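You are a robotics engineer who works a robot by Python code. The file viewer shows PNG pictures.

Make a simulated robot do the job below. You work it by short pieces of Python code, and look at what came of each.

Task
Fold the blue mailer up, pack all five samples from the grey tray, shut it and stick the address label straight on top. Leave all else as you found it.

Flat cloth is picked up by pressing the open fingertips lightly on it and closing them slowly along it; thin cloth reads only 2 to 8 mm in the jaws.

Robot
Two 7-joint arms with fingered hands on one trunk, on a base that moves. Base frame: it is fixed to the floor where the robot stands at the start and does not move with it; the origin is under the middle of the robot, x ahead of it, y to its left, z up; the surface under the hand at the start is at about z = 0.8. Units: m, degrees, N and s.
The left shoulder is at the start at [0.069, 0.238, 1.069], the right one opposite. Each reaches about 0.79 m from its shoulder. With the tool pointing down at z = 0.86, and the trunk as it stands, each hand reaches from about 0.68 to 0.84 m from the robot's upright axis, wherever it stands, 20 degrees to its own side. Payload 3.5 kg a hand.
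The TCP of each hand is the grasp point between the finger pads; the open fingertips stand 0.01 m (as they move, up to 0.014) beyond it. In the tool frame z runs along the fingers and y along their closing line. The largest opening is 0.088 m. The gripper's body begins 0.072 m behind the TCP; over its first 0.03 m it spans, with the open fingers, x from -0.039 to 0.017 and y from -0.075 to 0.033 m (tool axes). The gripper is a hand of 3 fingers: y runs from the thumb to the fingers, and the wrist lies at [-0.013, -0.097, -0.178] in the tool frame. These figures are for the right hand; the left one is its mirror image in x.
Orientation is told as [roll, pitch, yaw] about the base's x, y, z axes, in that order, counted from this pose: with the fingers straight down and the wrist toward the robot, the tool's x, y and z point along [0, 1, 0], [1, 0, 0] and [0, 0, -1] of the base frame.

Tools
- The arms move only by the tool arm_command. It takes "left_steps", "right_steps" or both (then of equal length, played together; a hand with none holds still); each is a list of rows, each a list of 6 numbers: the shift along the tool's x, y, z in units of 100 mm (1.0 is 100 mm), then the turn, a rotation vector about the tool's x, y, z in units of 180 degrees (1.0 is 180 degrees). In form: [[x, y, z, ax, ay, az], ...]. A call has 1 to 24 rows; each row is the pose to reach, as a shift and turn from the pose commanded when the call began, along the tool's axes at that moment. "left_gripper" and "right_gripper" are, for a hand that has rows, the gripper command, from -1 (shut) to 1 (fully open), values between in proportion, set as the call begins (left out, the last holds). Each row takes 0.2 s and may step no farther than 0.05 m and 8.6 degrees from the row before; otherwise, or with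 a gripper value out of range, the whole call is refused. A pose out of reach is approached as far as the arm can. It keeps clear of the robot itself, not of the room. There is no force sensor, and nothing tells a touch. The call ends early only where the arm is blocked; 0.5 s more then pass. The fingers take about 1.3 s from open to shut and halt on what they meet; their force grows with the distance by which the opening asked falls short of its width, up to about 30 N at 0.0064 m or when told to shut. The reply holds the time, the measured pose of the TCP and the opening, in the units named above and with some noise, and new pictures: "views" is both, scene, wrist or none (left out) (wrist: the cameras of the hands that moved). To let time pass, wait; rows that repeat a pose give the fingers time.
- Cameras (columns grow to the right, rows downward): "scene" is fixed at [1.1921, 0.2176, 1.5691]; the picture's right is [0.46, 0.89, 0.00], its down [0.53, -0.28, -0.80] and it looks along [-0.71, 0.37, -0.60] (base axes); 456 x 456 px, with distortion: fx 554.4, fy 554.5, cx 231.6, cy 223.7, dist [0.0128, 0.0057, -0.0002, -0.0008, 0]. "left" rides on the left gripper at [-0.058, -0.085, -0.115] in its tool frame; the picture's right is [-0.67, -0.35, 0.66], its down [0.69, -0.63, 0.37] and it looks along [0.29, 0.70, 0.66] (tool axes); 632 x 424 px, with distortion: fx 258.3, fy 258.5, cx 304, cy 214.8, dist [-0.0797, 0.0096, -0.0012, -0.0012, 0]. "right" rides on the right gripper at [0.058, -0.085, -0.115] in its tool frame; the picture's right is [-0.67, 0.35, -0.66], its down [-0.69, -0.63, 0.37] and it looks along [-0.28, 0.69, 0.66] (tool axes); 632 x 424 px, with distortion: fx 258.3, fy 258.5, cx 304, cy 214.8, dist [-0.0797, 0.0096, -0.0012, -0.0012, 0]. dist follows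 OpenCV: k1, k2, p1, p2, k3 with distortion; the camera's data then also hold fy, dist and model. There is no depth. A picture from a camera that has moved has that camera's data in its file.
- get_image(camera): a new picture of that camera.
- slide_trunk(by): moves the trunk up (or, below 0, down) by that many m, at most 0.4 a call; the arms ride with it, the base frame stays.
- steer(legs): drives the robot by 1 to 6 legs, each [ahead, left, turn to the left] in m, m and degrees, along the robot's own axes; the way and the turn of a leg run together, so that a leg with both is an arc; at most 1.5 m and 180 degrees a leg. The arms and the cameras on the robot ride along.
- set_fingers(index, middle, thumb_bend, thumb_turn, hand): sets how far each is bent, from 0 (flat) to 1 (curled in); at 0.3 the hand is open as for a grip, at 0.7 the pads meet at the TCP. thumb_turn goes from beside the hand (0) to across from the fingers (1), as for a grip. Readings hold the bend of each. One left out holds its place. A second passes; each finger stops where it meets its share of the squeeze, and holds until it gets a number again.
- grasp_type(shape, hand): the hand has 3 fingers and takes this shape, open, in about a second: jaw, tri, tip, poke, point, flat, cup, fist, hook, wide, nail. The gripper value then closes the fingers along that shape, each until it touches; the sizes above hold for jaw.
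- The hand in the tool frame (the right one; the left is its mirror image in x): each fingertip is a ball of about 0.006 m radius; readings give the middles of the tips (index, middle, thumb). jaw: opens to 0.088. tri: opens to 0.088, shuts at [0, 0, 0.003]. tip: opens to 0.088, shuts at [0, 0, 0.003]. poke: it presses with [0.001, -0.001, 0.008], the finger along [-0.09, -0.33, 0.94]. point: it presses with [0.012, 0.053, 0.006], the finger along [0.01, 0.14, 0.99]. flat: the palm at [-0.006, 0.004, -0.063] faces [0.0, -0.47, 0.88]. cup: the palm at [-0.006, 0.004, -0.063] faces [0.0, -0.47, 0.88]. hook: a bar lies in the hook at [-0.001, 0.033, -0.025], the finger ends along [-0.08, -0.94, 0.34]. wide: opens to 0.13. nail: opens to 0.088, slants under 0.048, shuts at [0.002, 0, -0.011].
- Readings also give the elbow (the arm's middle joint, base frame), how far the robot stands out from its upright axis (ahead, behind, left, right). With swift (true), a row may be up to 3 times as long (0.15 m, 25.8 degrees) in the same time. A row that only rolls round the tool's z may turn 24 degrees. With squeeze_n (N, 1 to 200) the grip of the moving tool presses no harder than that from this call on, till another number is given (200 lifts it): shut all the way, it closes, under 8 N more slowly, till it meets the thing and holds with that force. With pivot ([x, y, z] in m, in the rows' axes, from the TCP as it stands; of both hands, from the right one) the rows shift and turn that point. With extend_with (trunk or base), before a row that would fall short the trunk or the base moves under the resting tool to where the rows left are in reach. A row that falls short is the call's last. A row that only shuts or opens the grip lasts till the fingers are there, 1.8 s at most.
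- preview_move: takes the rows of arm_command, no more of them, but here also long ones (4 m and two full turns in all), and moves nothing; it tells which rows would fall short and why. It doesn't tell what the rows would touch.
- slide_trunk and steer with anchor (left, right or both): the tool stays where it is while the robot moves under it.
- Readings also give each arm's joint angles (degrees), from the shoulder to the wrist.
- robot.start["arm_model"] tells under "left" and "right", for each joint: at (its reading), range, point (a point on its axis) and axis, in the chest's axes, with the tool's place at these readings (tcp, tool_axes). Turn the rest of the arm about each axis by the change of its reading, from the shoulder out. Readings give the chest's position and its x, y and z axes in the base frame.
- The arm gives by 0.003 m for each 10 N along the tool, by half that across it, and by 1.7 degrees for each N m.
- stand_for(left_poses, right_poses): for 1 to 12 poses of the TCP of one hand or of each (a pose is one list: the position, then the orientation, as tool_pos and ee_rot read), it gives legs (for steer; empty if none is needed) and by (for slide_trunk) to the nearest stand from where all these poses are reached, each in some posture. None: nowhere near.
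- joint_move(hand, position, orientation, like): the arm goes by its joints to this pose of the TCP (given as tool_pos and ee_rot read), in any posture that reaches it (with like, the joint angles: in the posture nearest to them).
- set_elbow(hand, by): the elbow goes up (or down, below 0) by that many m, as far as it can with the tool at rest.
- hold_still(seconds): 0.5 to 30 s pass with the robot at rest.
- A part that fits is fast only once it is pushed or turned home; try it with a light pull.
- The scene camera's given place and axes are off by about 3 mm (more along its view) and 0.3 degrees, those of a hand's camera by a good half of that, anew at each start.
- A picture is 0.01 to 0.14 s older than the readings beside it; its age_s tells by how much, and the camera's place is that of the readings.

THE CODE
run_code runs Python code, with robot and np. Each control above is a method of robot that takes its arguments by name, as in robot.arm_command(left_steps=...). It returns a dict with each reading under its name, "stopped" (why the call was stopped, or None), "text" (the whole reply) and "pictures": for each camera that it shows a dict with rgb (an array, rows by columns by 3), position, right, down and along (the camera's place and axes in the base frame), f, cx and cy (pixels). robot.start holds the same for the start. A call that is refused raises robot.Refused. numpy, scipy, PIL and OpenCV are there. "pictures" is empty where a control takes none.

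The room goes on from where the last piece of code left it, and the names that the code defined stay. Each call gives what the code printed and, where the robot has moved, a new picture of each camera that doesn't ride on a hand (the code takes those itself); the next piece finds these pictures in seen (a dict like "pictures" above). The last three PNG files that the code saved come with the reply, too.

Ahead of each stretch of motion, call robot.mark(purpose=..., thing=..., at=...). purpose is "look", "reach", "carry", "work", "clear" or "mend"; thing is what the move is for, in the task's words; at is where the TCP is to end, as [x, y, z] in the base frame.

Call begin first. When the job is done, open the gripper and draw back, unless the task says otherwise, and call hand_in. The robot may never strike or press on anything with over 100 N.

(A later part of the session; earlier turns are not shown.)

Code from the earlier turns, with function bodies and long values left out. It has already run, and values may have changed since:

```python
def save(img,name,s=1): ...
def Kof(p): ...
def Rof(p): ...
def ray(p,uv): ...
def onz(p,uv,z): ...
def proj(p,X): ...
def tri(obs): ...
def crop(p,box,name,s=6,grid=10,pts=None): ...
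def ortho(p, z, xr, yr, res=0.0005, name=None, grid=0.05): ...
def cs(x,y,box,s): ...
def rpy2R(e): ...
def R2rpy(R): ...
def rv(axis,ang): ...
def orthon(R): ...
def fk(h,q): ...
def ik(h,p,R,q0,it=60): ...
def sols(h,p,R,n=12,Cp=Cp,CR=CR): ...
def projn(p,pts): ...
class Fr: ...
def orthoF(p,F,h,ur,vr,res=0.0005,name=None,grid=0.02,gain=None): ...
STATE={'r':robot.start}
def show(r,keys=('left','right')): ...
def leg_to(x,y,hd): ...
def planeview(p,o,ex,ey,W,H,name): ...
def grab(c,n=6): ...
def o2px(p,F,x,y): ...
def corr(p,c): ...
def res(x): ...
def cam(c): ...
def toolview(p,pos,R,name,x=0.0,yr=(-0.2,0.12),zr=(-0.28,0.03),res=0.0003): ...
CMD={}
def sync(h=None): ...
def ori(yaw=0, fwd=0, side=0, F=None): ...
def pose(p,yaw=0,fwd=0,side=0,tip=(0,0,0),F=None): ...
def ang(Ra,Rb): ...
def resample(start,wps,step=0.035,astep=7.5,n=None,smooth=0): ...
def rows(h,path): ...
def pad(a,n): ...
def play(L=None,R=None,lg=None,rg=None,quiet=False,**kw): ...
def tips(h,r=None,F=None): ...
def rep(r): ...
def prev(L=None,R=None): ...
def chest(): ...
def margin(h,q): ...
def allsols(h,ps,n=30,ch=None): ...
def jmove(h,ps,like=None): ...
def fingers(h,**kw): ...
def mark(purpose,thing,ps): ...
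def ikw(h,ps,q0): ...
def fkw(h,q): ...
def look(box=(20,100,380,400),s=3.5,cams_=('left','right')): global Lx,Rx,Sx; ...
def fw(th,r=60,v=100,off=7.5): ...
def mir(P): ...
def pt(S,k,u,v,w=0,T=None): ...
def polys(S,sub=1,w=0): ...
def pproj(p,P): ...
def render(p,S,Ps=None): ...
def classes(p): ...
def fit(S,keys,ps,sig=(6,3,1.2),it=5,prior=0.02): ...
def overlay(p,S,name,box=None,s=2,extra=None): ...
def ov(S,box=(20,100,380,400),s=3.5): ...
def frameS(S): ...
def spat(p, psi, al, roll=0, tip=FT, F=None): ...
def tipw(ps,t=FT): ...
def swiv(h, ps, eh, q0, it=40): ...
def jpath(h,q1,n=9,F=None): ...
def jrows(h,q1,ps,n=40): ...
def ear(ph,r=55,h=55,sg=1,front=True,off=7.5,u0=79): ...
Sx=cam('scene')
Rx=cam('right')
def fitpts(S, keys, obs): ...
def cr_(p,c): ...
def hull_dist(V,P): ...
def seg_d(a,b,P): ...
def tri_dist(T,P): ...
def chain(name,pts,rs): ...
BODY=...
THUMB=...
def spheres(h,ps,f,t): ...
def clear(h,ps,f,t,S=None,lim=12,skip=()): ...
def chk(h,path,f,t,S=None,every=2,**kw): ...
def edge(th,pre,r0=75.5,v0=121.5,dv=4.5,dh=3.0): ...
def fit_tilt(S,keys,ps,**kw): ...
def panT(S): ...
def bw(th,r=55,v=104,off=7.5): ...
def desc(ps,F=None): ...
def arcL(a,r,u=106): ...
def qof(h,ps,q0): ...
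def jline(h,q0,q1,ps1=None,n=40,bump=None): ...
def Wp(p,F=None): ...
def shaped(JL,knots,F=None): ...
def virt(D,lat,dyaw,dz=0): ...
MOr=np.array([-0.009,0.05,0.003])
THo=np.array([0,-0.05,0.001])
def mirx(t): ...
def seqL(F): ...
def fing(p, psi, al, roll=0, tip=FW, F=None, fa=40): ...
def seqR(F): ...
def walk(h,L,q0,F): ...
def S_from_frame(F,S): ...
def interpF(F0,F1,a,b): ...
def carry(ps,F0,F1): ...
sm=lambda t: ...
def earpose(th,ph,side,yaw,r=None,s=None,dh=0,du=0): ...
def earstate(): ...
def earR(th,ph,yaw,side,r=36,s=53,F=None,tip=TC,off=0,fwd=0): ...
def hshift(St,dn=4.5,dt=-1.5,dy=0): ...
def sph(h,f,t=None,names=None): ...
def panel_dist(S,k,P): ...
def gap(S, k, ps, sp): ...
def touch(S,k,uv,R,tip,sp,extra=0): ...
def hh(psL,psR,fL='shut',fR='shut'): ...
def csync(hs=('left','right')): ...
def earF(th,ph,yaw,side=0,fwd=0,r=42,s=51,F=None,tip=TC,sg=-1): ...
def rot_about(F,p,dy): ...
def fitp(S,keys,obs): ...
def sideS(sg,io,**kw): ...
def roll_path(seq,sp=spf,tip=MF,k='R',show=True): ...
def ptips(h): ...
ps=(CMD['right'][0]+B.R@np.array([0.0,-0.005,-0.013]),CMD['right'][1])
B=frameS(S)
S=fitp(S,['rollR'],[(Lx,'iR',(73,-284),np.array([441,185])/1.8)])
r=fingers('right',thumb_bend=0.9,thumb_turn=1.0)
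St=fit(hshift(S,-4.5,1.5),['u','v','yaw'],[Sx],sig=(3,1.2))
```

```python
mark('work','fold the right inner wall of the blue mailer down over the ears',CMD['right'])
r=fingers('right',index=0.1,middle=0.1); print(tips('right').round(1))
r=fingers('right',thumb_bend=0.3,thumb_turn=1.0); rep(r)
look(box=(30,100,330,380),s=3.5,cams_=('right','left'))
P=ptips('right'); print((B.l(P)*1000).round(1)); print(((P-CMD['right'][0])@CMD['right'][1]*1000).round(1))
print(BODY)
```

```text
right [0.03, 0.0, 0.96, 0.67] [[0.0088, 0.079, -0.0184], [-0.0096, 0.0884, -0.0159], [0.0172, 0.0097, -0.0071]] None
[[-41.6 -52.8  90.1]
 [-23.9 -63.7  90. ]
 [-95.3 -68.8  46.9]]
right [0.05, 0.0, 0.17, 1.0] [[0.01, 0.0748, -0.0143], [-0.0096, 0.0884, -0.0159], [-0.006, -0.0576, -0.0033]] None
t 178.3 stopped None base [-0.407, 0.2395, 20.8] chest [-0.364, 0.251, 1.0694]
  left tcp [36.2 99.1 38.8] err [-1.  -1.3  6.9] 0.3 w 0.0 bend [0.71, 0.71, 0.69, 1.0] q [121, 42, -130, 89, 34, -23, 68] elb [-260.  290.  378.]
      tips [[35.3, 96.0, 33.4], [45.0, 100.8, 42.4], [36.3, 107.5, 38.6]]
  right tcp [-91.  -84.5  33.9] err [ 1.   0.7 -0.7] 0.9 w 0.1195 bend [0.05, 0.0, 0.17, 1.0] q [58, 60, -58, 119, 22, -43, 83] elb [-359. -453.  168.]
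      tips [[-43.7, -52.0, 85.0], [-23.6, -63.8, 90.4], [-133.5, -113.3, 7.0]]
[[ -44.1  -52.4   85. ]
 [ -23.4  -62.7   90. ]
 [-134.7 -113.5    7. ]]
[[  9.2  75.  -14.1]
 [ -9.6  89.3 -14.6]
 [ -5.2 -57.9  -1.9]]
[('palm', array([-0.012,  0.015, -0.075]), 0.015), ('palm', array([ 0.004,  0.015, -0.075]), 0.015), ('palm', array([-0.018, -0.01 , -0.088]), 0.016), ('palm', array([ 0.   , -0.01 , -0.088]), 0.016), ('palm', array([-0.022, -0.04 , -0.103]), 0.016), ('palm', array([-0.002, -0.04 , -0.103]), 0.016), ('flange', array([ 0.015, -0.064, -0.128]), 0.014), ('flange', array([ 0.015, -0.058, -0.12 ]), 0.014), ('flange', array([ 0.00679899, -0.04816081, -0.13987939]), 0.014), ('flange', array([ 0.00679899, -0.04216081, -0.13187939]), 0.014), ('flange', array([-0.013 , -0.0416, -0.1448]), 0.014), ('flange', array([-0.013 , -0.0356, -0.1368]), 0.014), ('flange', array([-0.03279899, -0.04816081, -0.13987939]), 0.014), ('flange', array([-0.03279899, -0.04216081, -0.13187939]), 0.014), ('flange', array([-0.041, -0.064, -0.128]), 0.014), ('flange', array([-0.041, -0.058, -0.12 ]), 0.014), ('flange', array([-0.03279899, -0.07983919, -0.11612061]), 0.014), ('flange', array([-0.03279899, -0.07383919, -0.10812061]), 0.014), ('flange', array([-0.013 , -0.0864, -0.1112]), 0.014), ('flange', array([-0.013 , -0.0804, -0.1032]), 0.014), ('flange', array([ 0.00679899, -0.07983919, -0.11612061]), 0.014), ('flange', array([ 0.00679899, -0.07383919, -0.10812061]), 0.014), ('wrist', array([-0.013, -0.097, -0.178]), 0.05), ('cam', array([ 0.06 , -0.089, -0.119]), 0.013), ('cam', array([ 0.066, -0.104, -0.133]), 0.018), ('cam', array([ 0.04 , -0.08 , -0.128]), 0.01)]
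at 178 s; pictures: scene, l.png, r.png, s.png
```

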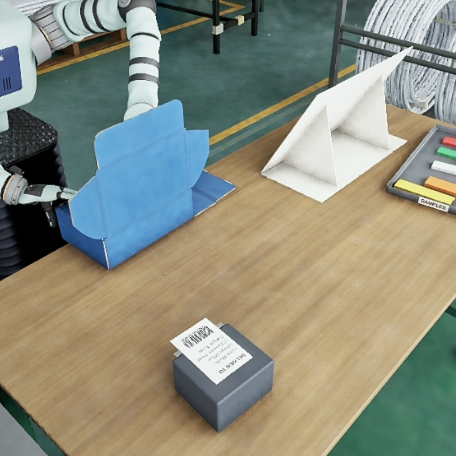

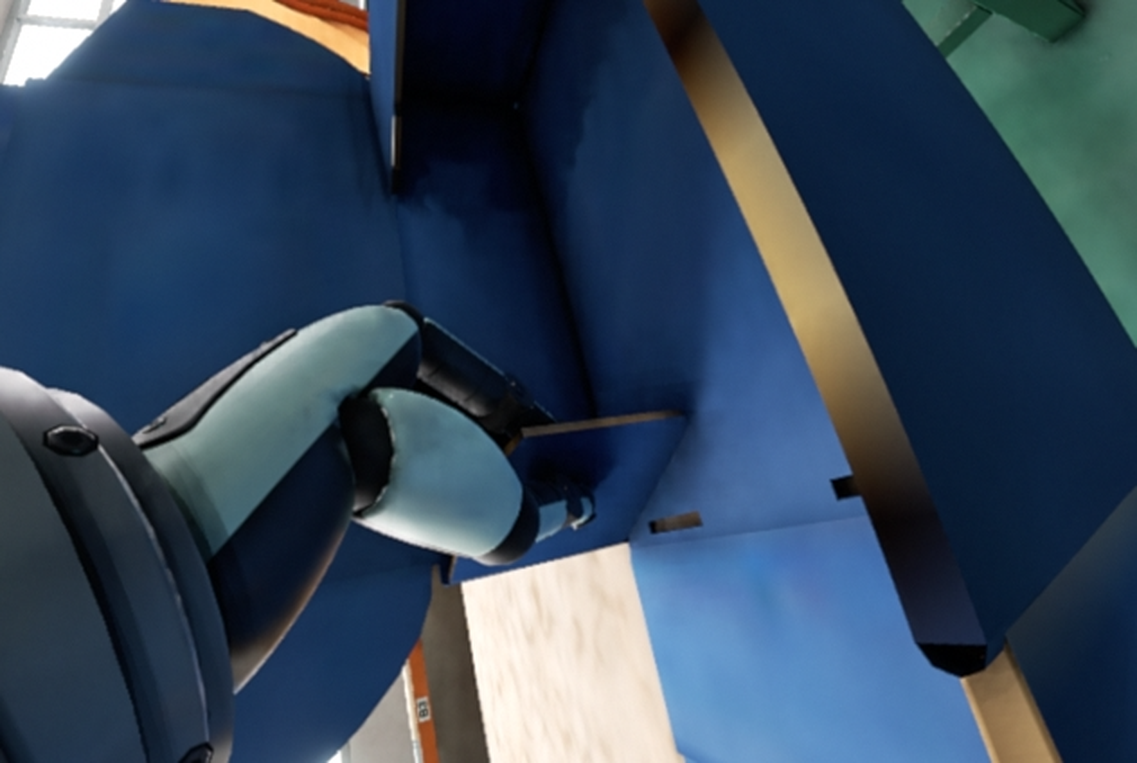

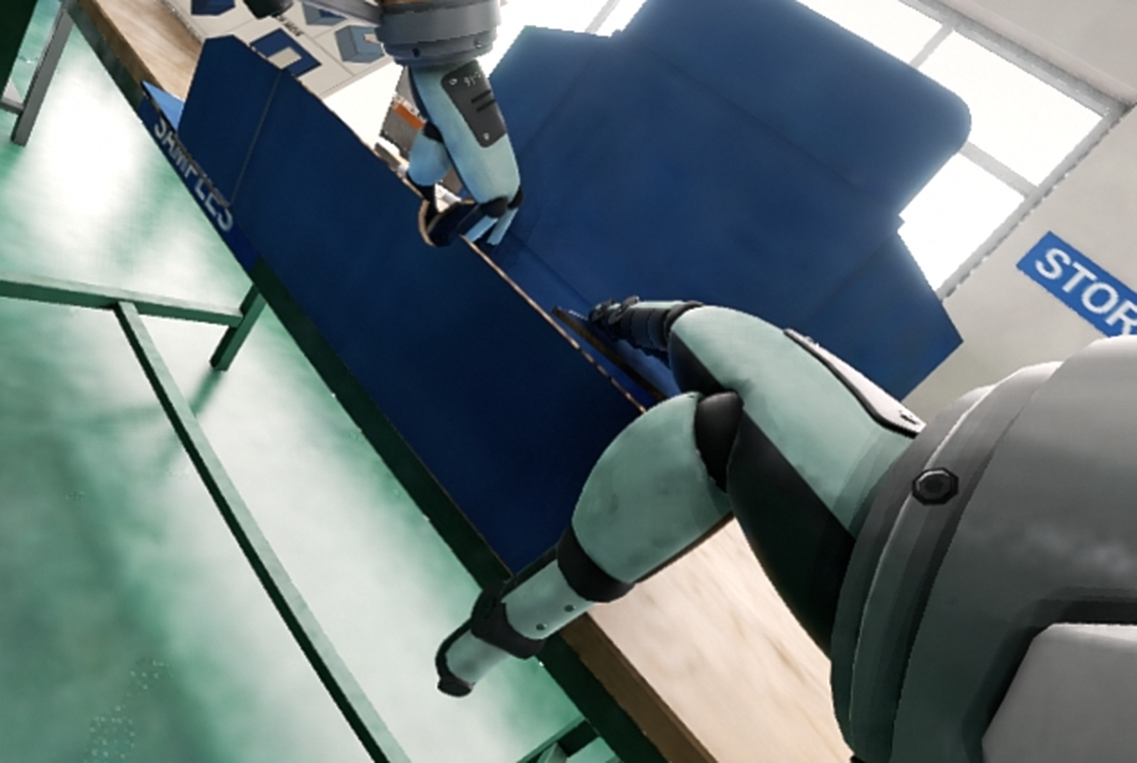

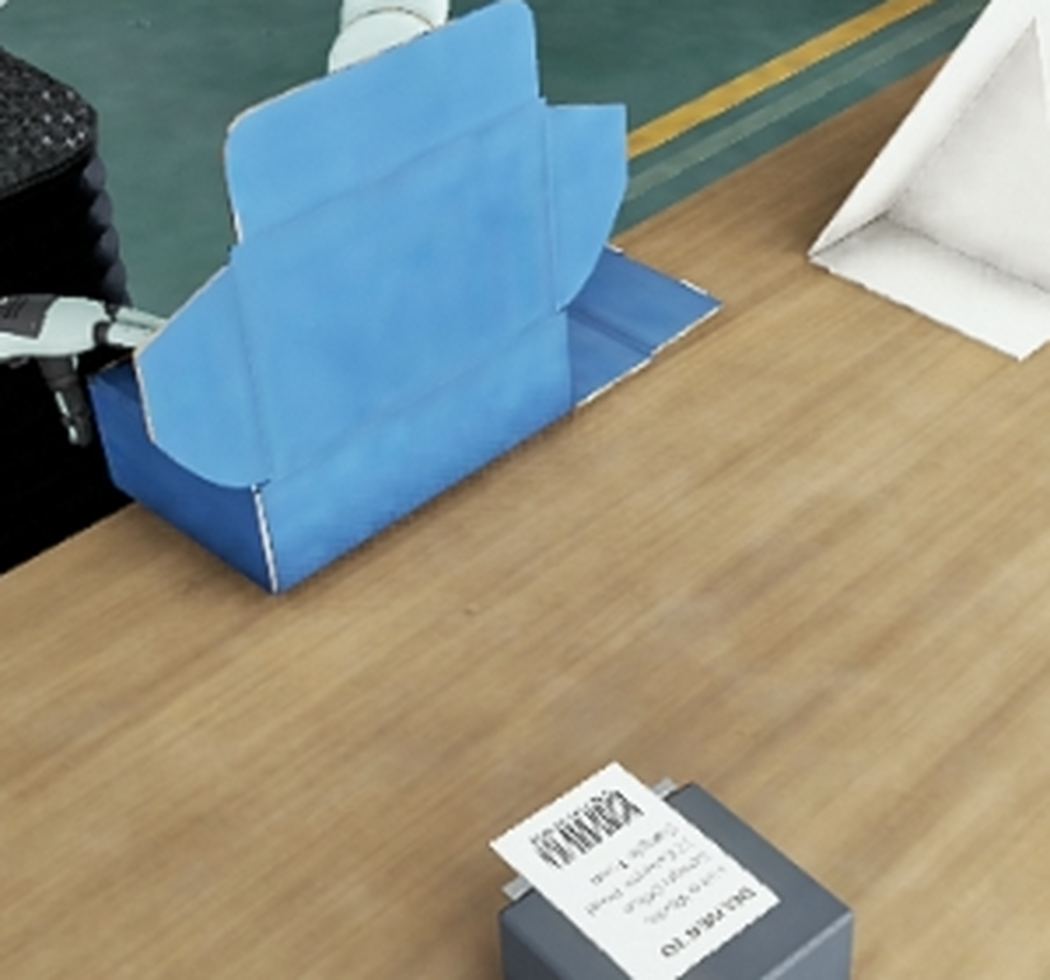

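```python
St=fit(hshift(S,-4.5,1.5),['u','v','yaw'],[Sx],sig=(3,1.2))
S=dict(hshift(St),F=79.5,rollR=91); B=frameS(S)
S=fitp(S,['F'],[(Rx,'F',(-157,121.5),np.array([281,69])/1.8),(Rx,'F',(-157,-10),np.array([465,238])/1.8),(Rx,'eFL',(-138,197),np.array([205,39])/1.8)])
IXc=np.array([0.0095,0.075,-0.014])
print(tipw(CMD['right'],IXc),desc(CMD['right']))
for nm,ps in [('now',CMD['right'])]+[(str(a),fing(a[:3],a[3],a[4],roll=a[5],tip=IXc,fa=41)) for a in [(-8,-53,85,22,19,8),(-8,-53,84,30,19,8),(-8,-53,83,36,19,8),(-8,-54,82,40,19,8)]]:
    print(nm,'|79|',clear('right',ps,'flat','open',dict(S,F=79.5),lim=7,skip=('iR','base')),'|89|',clear('right',ps,'flat','open',dict(S,F=89),lim=7,skip=('iR','base','rR','sR','eFR')), np.round(tipw(ps,np.array([0.005,-0.02,-0.075]))))
th=[B.l(CMD['right'][0]+CMD['right'][1]@c) for n,c,r_ in THUMB['open']]
overlay(Sx,S,'s.png',box=(30,180,130,260),s=10,extra=[B.w(t) for t in th]+[CMD['right'][0]+CMD['right'][1]@c for n,c,r_ in BODY[:6]])
overlay(Rx,S,'r.png',s=1.8,extra=[B.w(t) for t in th])
```

```text
{'u': -104.5, 'v': 9.8, 'yaw': -21.1, 'F': 79.5, 'h': 0.0, 'rx': 0.0, 'ry': 0.0, 'Bk': 90.0, 'eFL': 0.0, 'eFR': 90.0, 'eBL': 115.0, 'lid': 0.0, 'eBR': 90.9, 'sR': 90.0, 'rollR': 112.5} 14
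{'F': np.float64(77.8)} [ 1.6 -1.8 -1.5 -2.6  1.   0.8]
[-45.22510953 -51.40961069  84.91787897] ([-93.0, -84.0, 35.0], [[-0.52, 0.85, 0.13], [0.78, 0.4, 0.49], [0.37, 0.36, -0.86]])
now |79|  |89|  [-139. -114.   90.]
(-8, -53, 85, 22, 19, 8) |79| F:th 2 |89|  [-113.  -95.   90.]
(-8, -53, 84, 30, 19, 8) |79| F:th -5 | eFR:th 2 | rR:palm 5 |89|  [-106. -109.   89.]
(-8, -53, 83, 36, 19, 8) |79| F:th -11 | eFR:th -9 | sR:th 4 | rR:palm 3,th 6 |89| F:th 2 [ -99. -119.   88.]
(-8, -54, 82, 40, 19, 8) |79| F:th -13,thtip 4 | eFR:palm 6,th -12,thtip 5 | sR:th -2,thtip 7 | rR:palm 2,th 2 |89| F:th -2,thtip 4 [ -94. -127.   87.]
at 178 s; pictures: s.png, r.png
```

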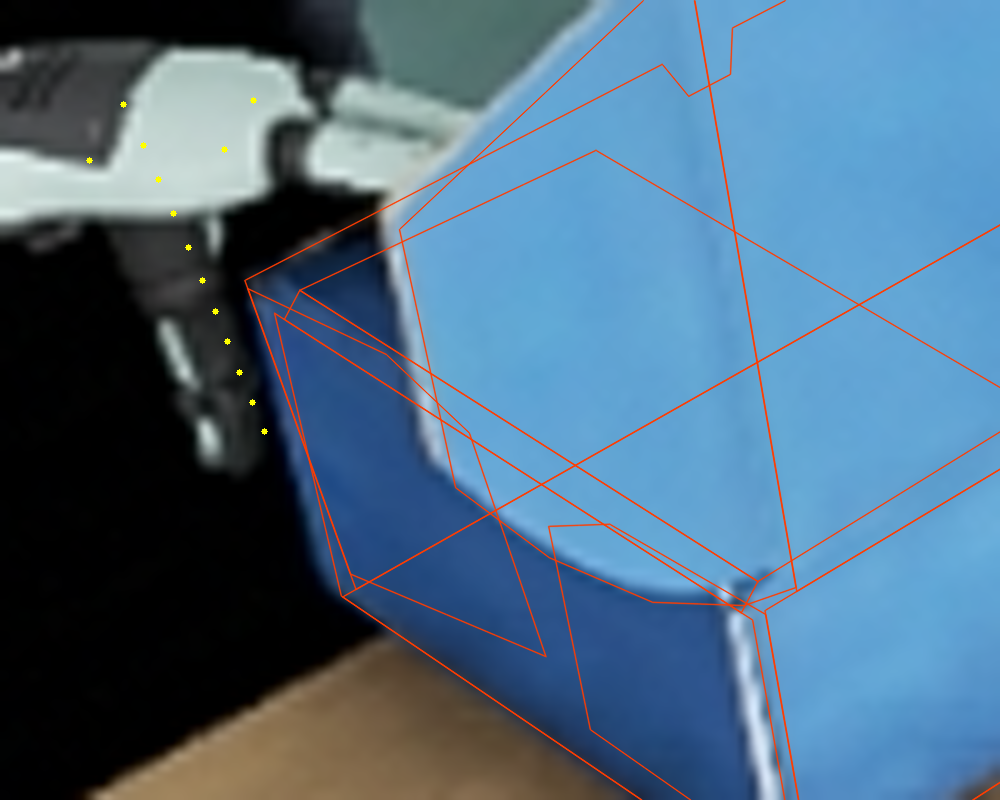

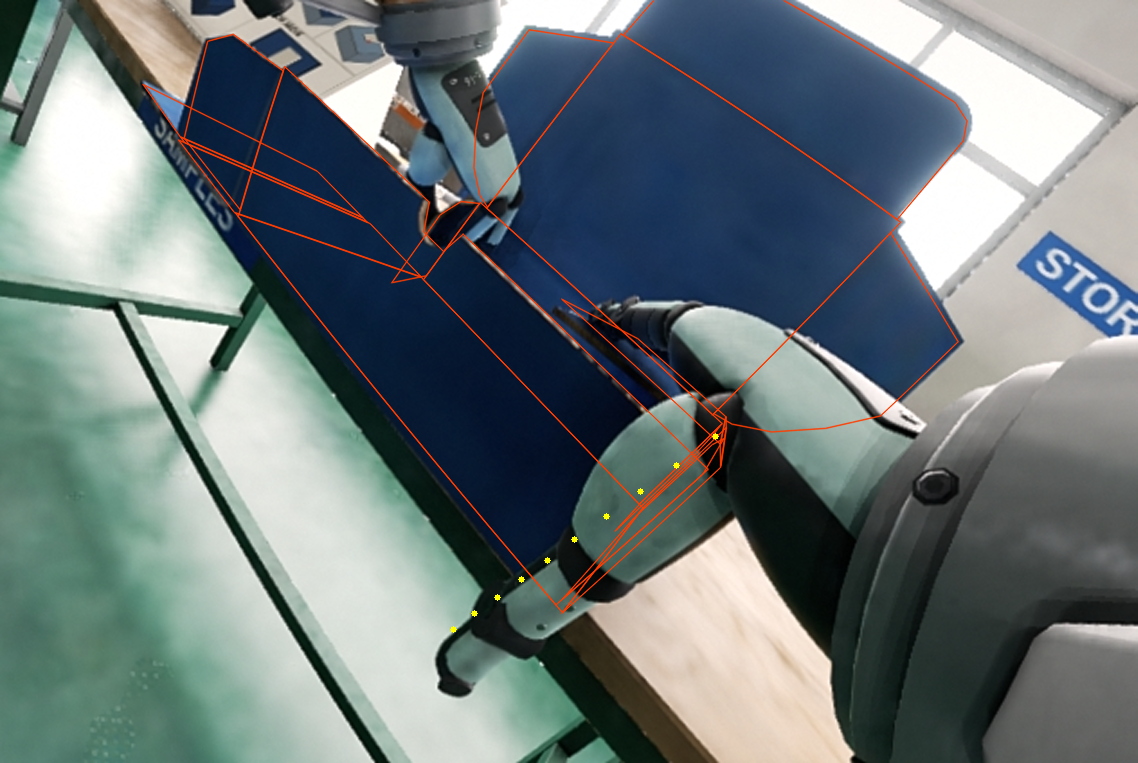

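```python
pa=fing((-4,-53,85),19,19,roll=8,tip=IXc,fa=41); pb=fing((-4,-54,83),33,19,roll=8,tip=IXc,fa=41)
path=resample(CMD['right'],[pa],step=0.012)+resample(pa,[pb],astep=3.6)
chk('right',path,'flat','open',dict(S,F=89),every=2,lim=5,skip=('iR',))
mark('work','stand the front wall of the blue mailer upright',pb)
r=play(R=path)
look(box=(30,100,330,380),s=3.5,cams_=('right','left'))
St=fit(hshift(S,-4.5,1.5),['u','v','yaw'],[Sx],sig=(3,1.2))
```

```text
0 [59, 57, -58, 118, 23, -49, 85]  
2 [58, 51, -56, 115, 23, -60, 91]  
4 [59, 51, -56, 113, 23, -59, 90]  
6 [61, 55, -59, 111, 24, -45, 83]  F:th 4 | rR:palm 5
7 [63, 57, -61, 109, 25, -38, 79]  F:th 1 | eFR:th 3 | sR:th 5 | rR:palm 3
t 180.4 stopped None base [-0.407, 0.2395, 20.8] chest [-0.364, 0.2513, 1.0694]
  left tcp [ 34.1 100.6  38.9] err [-3.2  0.2  7. ] 0.3 w 0.0 bend [0.71, 0.71, 0.69, 1.0] q [121, 42, -130, 89, 34, -23, 68] elb [-257.  294.  376.]
      tips [[33.1, 97.5, 33.5], [42.9, 102.2, 42.5], [34.2, 109.0, 38.7]]
  right tcp [-51.8 -84.7  32. ] err [ 0.9  1.2 -0.7] 0.8 w 0.1189 bend [0.04, 0.0, 0.21, 1.0] q [61, 58, -59, 110, 25, -38, 78] elb [-347. -436.  167.]
      tips [[-2.5, -53.5, 84.1], [16.1, -65.4, 88.4], [-96.7, -107.6, 5.4]]
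{'u': -103.7, 'v': 8.8, 'yaw': -20.5, 'F': 77.8, 'h': 0.0, 'rx': 0.0, 'ry': 0.0, 'Bk': 90.0, 'eFL': 0.0, 'eFR': 90.0, 'eBL': 115.0, 'lid': 0.0, 'eBR': 90.9, 'sR': 90.0, 'rollR': 91.0} 13
at 180 s; pictures: scene, l.png, r.png, s.png
```

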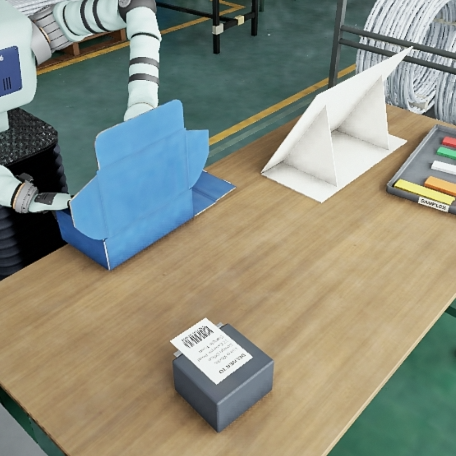

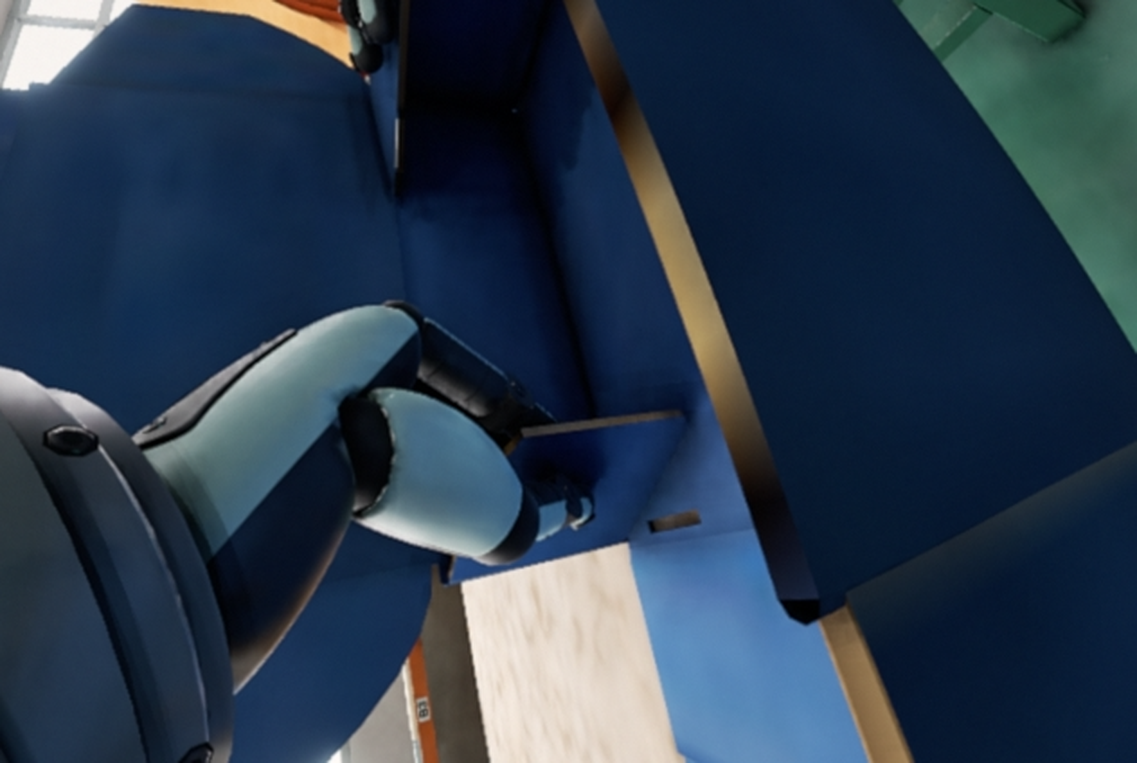

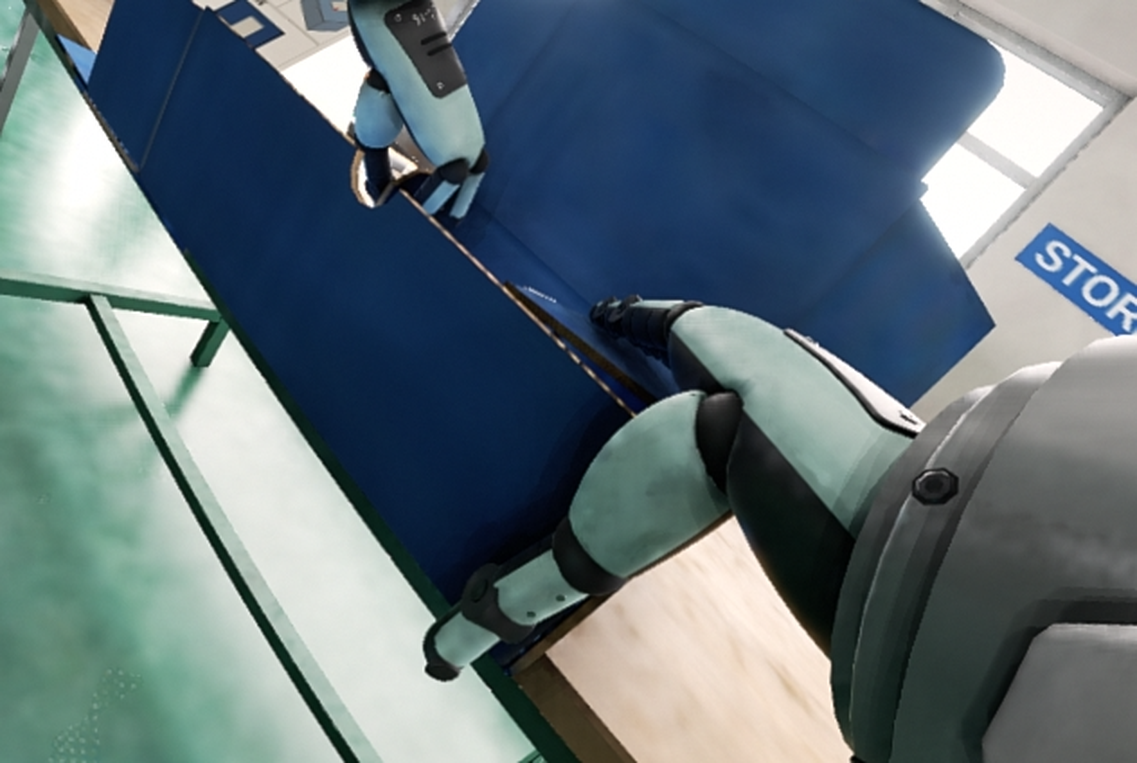

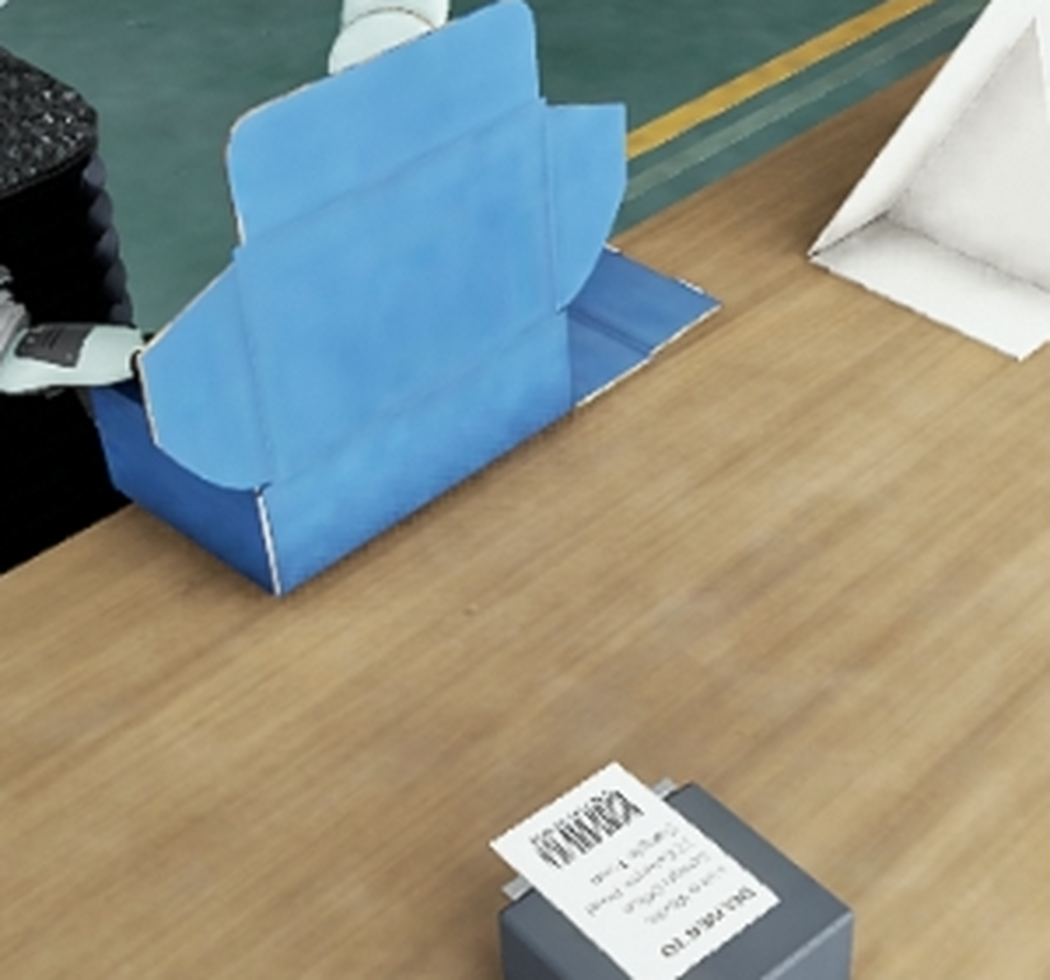

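```python
S=dict(hshift(St),F=84,rollR=93,eBL=114); B=frameS(S)
S=fitp(S,['F'],[(Rx,'F',(-157,121.5),np.array([208,9])/1.8),(Rx,'F',(-157,-10),np.array([403,192])/1.8),(Rx,'F',(-157,10),np.array([357,148])/1.8)])
print('thumb base',tipw(CMD['right'],np.array([0.005,-0.02,-0.075])).round(1), tips('right').round(1))
overlay(Rx,S,'r.png',s=1.8); overlay(Lx,S,'l.png',s=1.8)
print(clear('right',CMD['right'],'flat','open',S,lim=9))
```

```text
{'F': np.float64(83.4)} [ 0.1 -5.7  1.2 -5.8  5.1 -1.7]
thumb base [-100.9 -113.8   88. ] [[  -4.1  -52.8   84.1]
 [  14.3  -64.8   88.4]
 [ -98.9 -105.9    5.4]]
F:palm 8,th -4 | eFR:th -1 | sR:palm 8,th 8 | rR:palm 4,th 9 | iR:palm 3,mid 2,midtip 1,idx 5,idxtip 4,th 8
at 180 s; pictures: r.png, l.png
```

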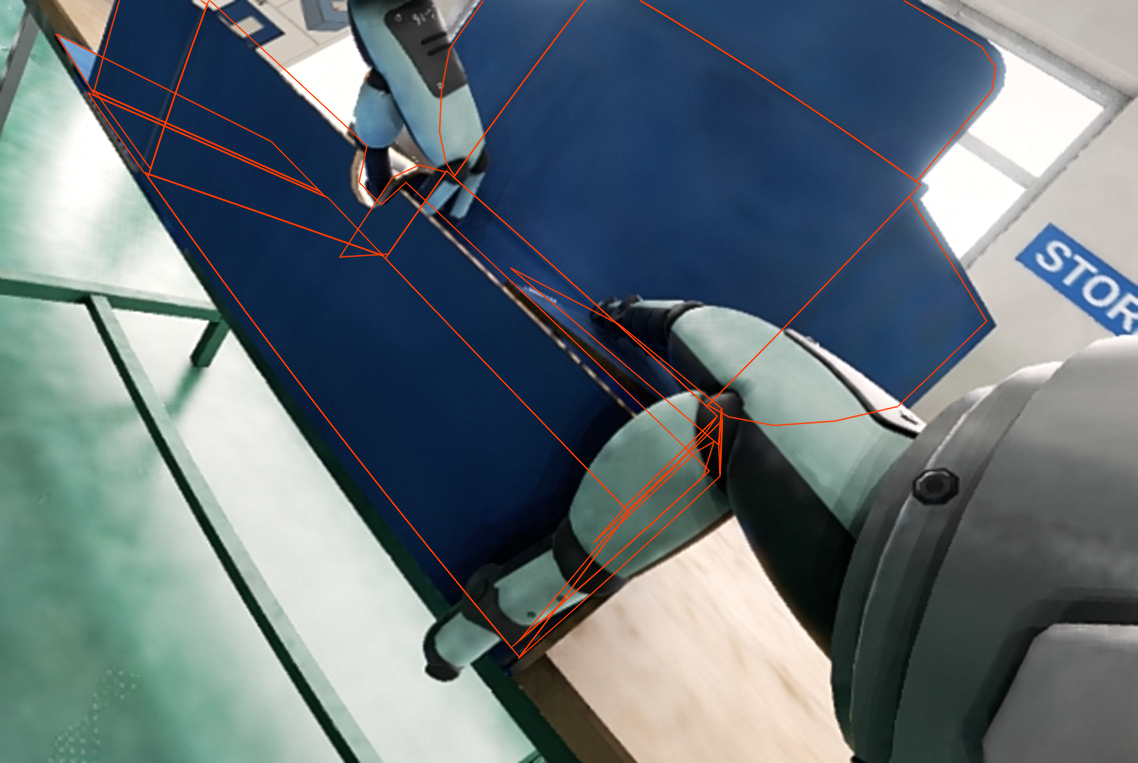

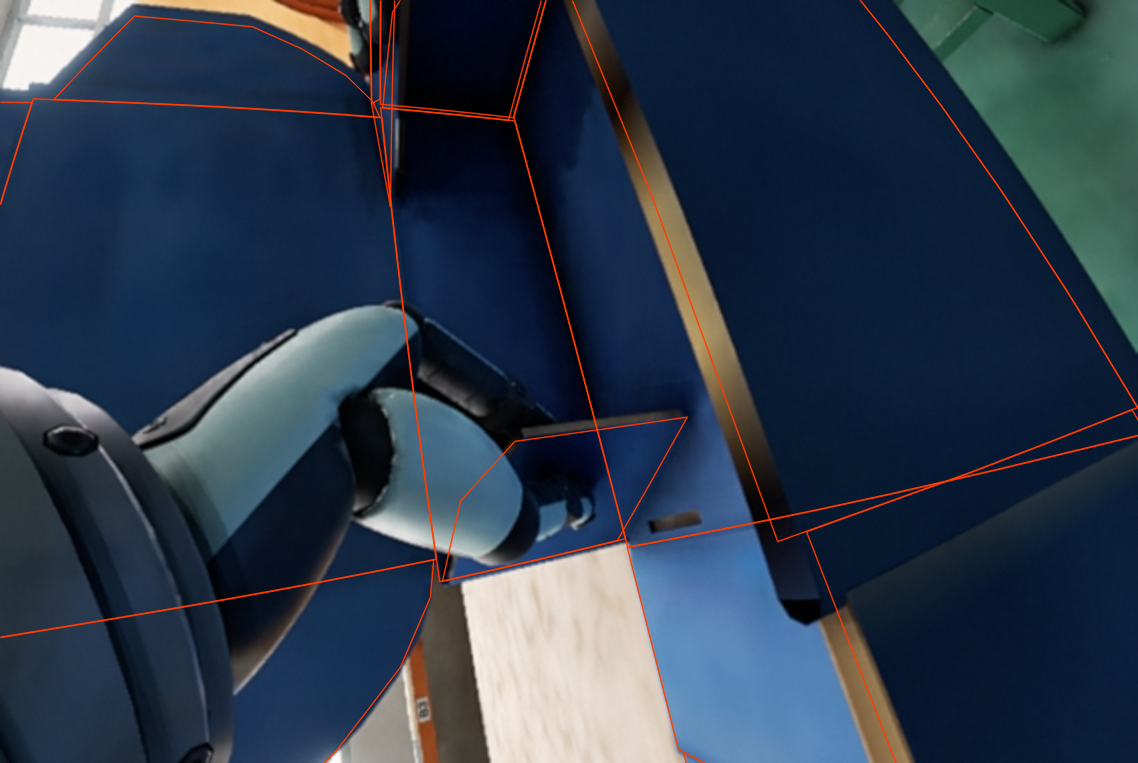

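```python
TB=np.array([0.005,-0.02,-0.075]); MFc=np.array([-0.0096,0.0885,-0.016])
def Sroll(S,a,io,k='R'):
    T=dict(S); T.pop('roll'+k,None); T['r'+k]=a; T['i'+k]=io-a; return T
def iota(p,rad=7.5,hinge=(-118,79.5)):
    dv,dh=p[1]-hinge[0],p[2]-hinge[1]; rho=np.hypot(dv,dh)
    return round(float(np.degrees(np.arctan2(dv,dh)+np.arcsin(rad/rho)))),round(float(rho))
print(desc(CMD['right']))
for a in [(-100.9,-113.8,88,30.5,19,8),(-95,-115,89,32,24,8),(-95,-115,91,33,31,8),(-95,-115,93,33,38,8),(-95,-115,96,33,45,8),(-95,-115,99,33,52,8)]:
    ps=fing(a[:3],a[3],a[4],roll=a[5],tip=TB,fa=41)
    pi_,pm=tipw(ps,IXc),tipw(ps,MFc); io=max(iota(pi_)[0],iota(pm)[0])
    q,ok=ikw('right',ps,np.array(STATE['r']['right_joint angles']))
    print(a,pi_.round(),iota(pi_),pm.round(),iota(pm),clear('right',ps,'flat','open',Sroll(dict(S,F=89),88,io),lim=5),q.round(),ok)
```

```text
([-55.0, -85.0, 33.0], [[-0.49, 0.86, 0.13], [0.79, 0.37, 0.49], [0.37, 0.35, -0.86]])
(-100.9, -113.8, 88, 30.5, 19, 8) [ -4. -56.  83.] (94, 62) [ 15. -69.  89.] (88, 50) F:th 3 [ 61.  56. -59. 110.  25. -41.  80.] True
(-95, -115, 89, 32, 24, 8) [ -0. -56.  74.] (102, 63) [ 20. -68.  79.] (99, 50) F:th -2 | eFR:th 0 | sR:th 2 | rR:th 3 | iR:mid 4,midtip 3,th 3 [ 68.  58. -64. 108.  35. -41.  76.] True
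(-95, -115, 91, 33, 31, 8) [ -3. -55.  63.] (112, 65) [ 17. -67.  66.] (113, 53) F:th -1 | eFR:th 1 | sR:th 3 | rR:palm 5,th 4 | iR:palm 5,mid 2,midtip 1,th 4 [ 75.  60. -71. 107.  47. -42.  73.] True
(-95, -115, 93, 33, 38, 8) [ -7. -58.  51.] (121, 66) [ 14. -69.  54.] (125, 55) F:th 1 | eFR:th 2 | sR:th 4 | rR:palm 3 | iR:palm 3,mid 1,midtip 0 [ 81.  60. -75. 106.  59. -46.  69.] True
(-95, -115, 96, 33, 45, 8) [-12. -61.  42.] (130, 68) [  9. -72.  43.] (136, 59) F:th 3 | eFR:th 4 | sR:palm 5 | rR:palm 2 | iR:palm 2,mid 1,midtip 0 [ 86.  60. -80. 105.  71. -50.  65.] True
(-95, -115, 99, 33, 52, 8) [-18. -65.  33.] (137, 70) [  3. -76.  33.] (145, 63) eFR:palm 4 | sR:palm 4 | rR:palm 1,mid 4 | iR:palm 1,mid 1,midtip 0 [ 91.  59. -82. 102.  82. -55.  61.] True
at 180 s; pictures: none, as the robot has not moved
```

```python
wp=[fing(a[:3],a[3],a[4],roll=a[5],tip=TB,fa=41) for a in [(-96.5,-113,88,31,20,8),(-93.5,-113,88,32,24,8),(-92,-113,89,32,31,8),(-90.5,-113,91,32,38,8)]]
path=resample(CMD['right'],wp,step=0.004,astep=3.6)
mark('work','fold the right inner wall of the blue mailer down over the ears',path[-1])
r=play(R=path)
look(box=(30,100,330,380),s=3.5,cams_=('right','left'))
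St=fit(hshift(S,-4.5,1.5),['u','v','yaw'],[Sx],sig=(3,1.2))
```

```text
t 182.3 stopped None base [-0.407, 0.2395, 20.8] chest [-0.363, 0.2517, 1.0683]
  left tcp [ 34.  101.   38.9] err [-3.2  0.2  7. ] 0.3 w 0.0 bend [0.71, 0.71, 0.69, 1.0] q [121, 42, -130, 89, 34, -23, 68] elb [-255.  297.  376.]
      tips [[33.0, 97.9, 33.5], [42.8, 102.5, 42.5], [34.2, 109.3, 38.7]]
  right tcp [-62.5 -94.9  19.9] err [-0.7  0.4 -1. ] 0.7 w 0.1207 bend [0.08, 0.0, 0.2, 0.97] q [80, 60, -74, 106, 58, -47, 70] elb [-320. -416.  235.]
      tips [[-3.3, -56.3, 48.3], [19.8, -67.3, 54.1], [-121.5, -114.5, 13.8]]
{'u': -103.7, 'v': 8.8, 'yaw': -20.5, 'F': 83.4, 'h': 0.0, 'rx': 0.0, 'ry': 0.0, 'Bk': 90.0, 'eFL': 0.0, 'eFR': 90.0, 'eBL': 114.0, 'lid': 0.0, 'eBR': 90.9, 'sR': 90.0, 'rollR': 93.0} 16
at 182 s; pictures: scene, l.png, r.png, s.png
```

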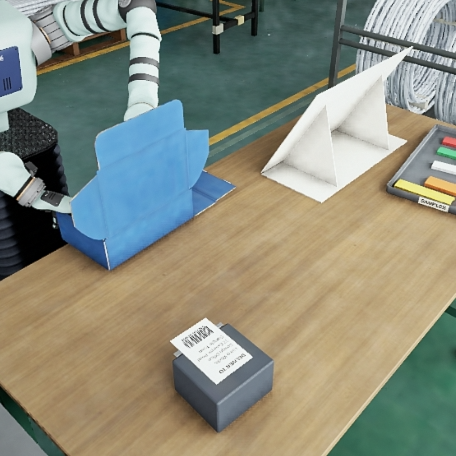

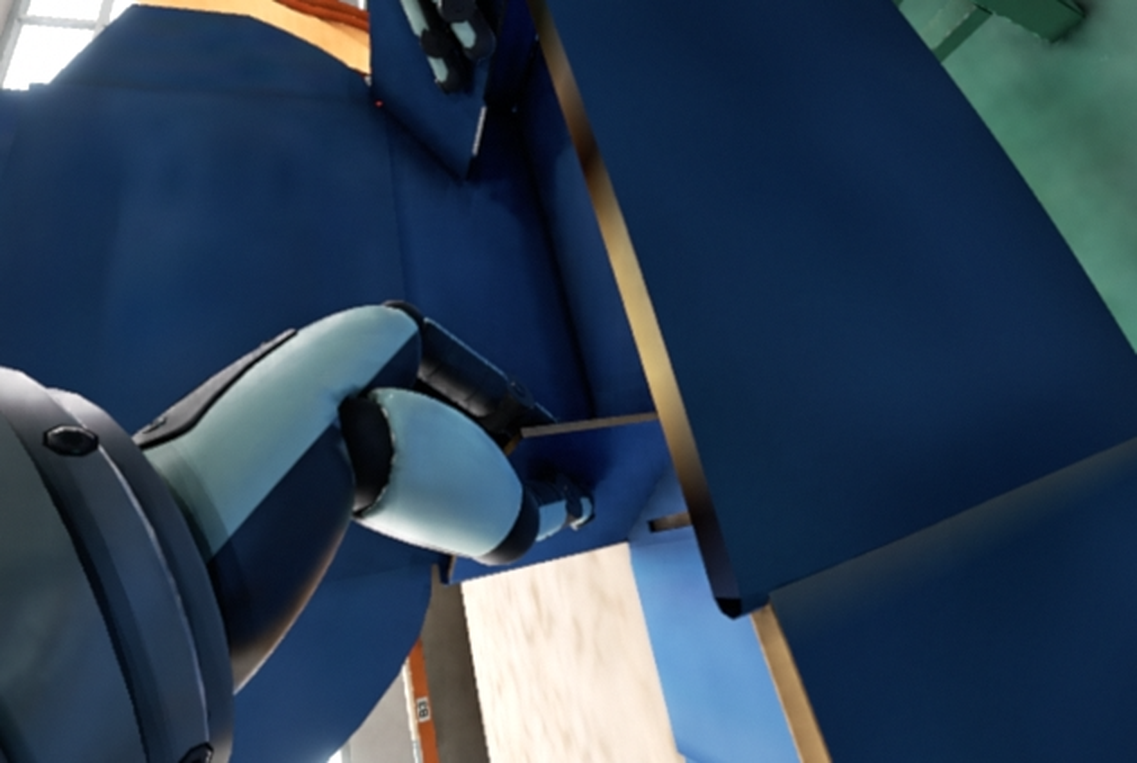

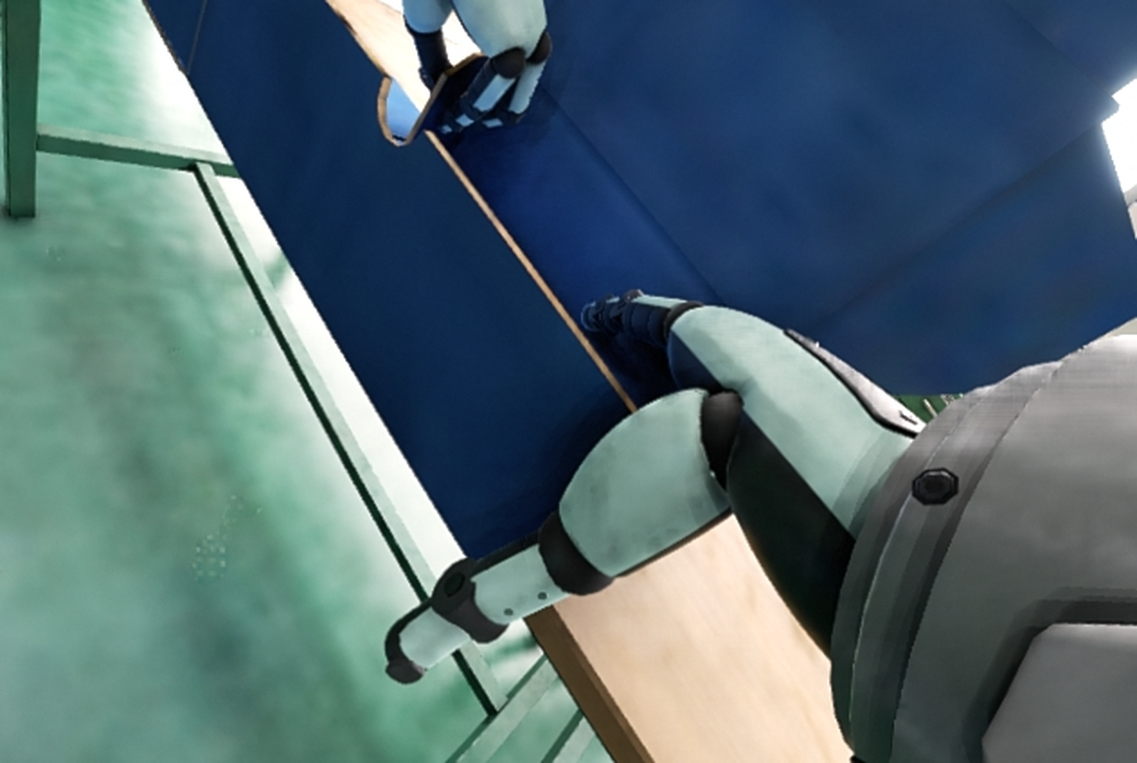

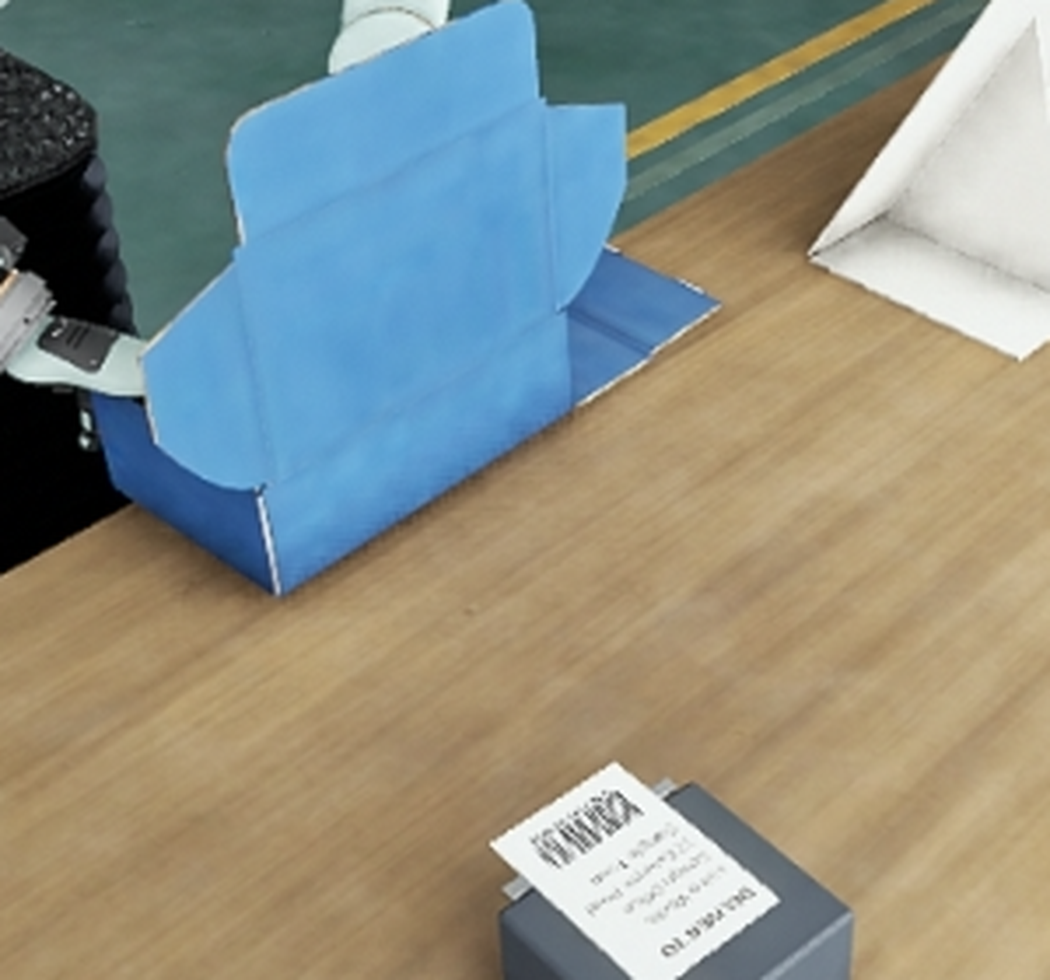

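```python
S=fitp(dict(S,F=89,rollR=127),['F'],[(Rx,'F',(-157,-10),np.array([428,130])/1.8),(Rx,'F',(-157,10),np.array([385,76])/1.8)])
S=fitp(S,['rollR'],[(Lx,'iR',(73,-284),np.array([466,180])/1.8)])
ps=fing((-90.5,-113,92),32,38,roll=8,tip=TB,fa=41)
for t in (MOr,np.array([0.005,0.049,0.002]),THo): print(tipw(ps,t).round(1),iota(tipw(ps,t)))
mark('work','fold the right inner wall of the blue mailer down over the ears',ps)
r=play(R=resample(CMD['right'],[ps],n=5),rg=1.0)
look(box=(30,100,330,380),s=3.5,cams_=('right','left'))
St=fit(hshift(S,-4.5,1.5),['u','v','yaw'],[Sx],sig=(3,1.2))
```

```text
{'F': np.float64(85.9)} [-1.8 -1.5  1.6  1.7]
{'rollR': np.float64(125.1)} [2.6 5.4]
[-13.2 -81.3  27.2] (152, 64)
[-20.5 -69.5  29.6] (142, 70)
[-105.9 -116.6   11.7] (185, 68)
t 183.8 stopped None base [-0.407, 0.2395, 20.8] chest [-0.3628, 0.2517, 1.0683]
  left tcp [ 34.1 100.9  38.9] err [-3.1  0.2  7. ] 0.3 w 0.0 bend [0.71, 0.71, 0.69, 1.0] q [121, 42, -130, 89, 34, -23, 68] elb [-255.  298.  378.]
      tips [[33.1, 97.9, 33.5], [42.9, 102.4, 42.5], [34.3, 109.3, 38.7]]
  right tcp [-60.3 -93.1  20.7] err [ 1.5  2.2 -1.2] 0.8 w 0.0837 bend [0.2, 0.28, 0.34, 0.98] q [80, 60, -74, 106, 58, -47, 70] elb [-320. -417.  237.]
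      tips [[-10.6, -61.7, 35.8], [-8.0, -77.4, 27.7], [-104.0, -114.2, 10.6]]
{'u': -103.8, 'v': 8.5, 'yaw': -20.5, 'F': 85.9, 'h': 0.0, 'rx': 0.0, 'ry': 0.0, 'Bk': 90.0, 'eFL': 0.0, 'eFR': 90.0, 'eBL': 114.0, 'lid': 0.0, 'eBR': 90.9, 'sR': 90.0, 'rollR': 125.1} 14
at 184 s; pictures: scene, l.png, r.png, s.png
```

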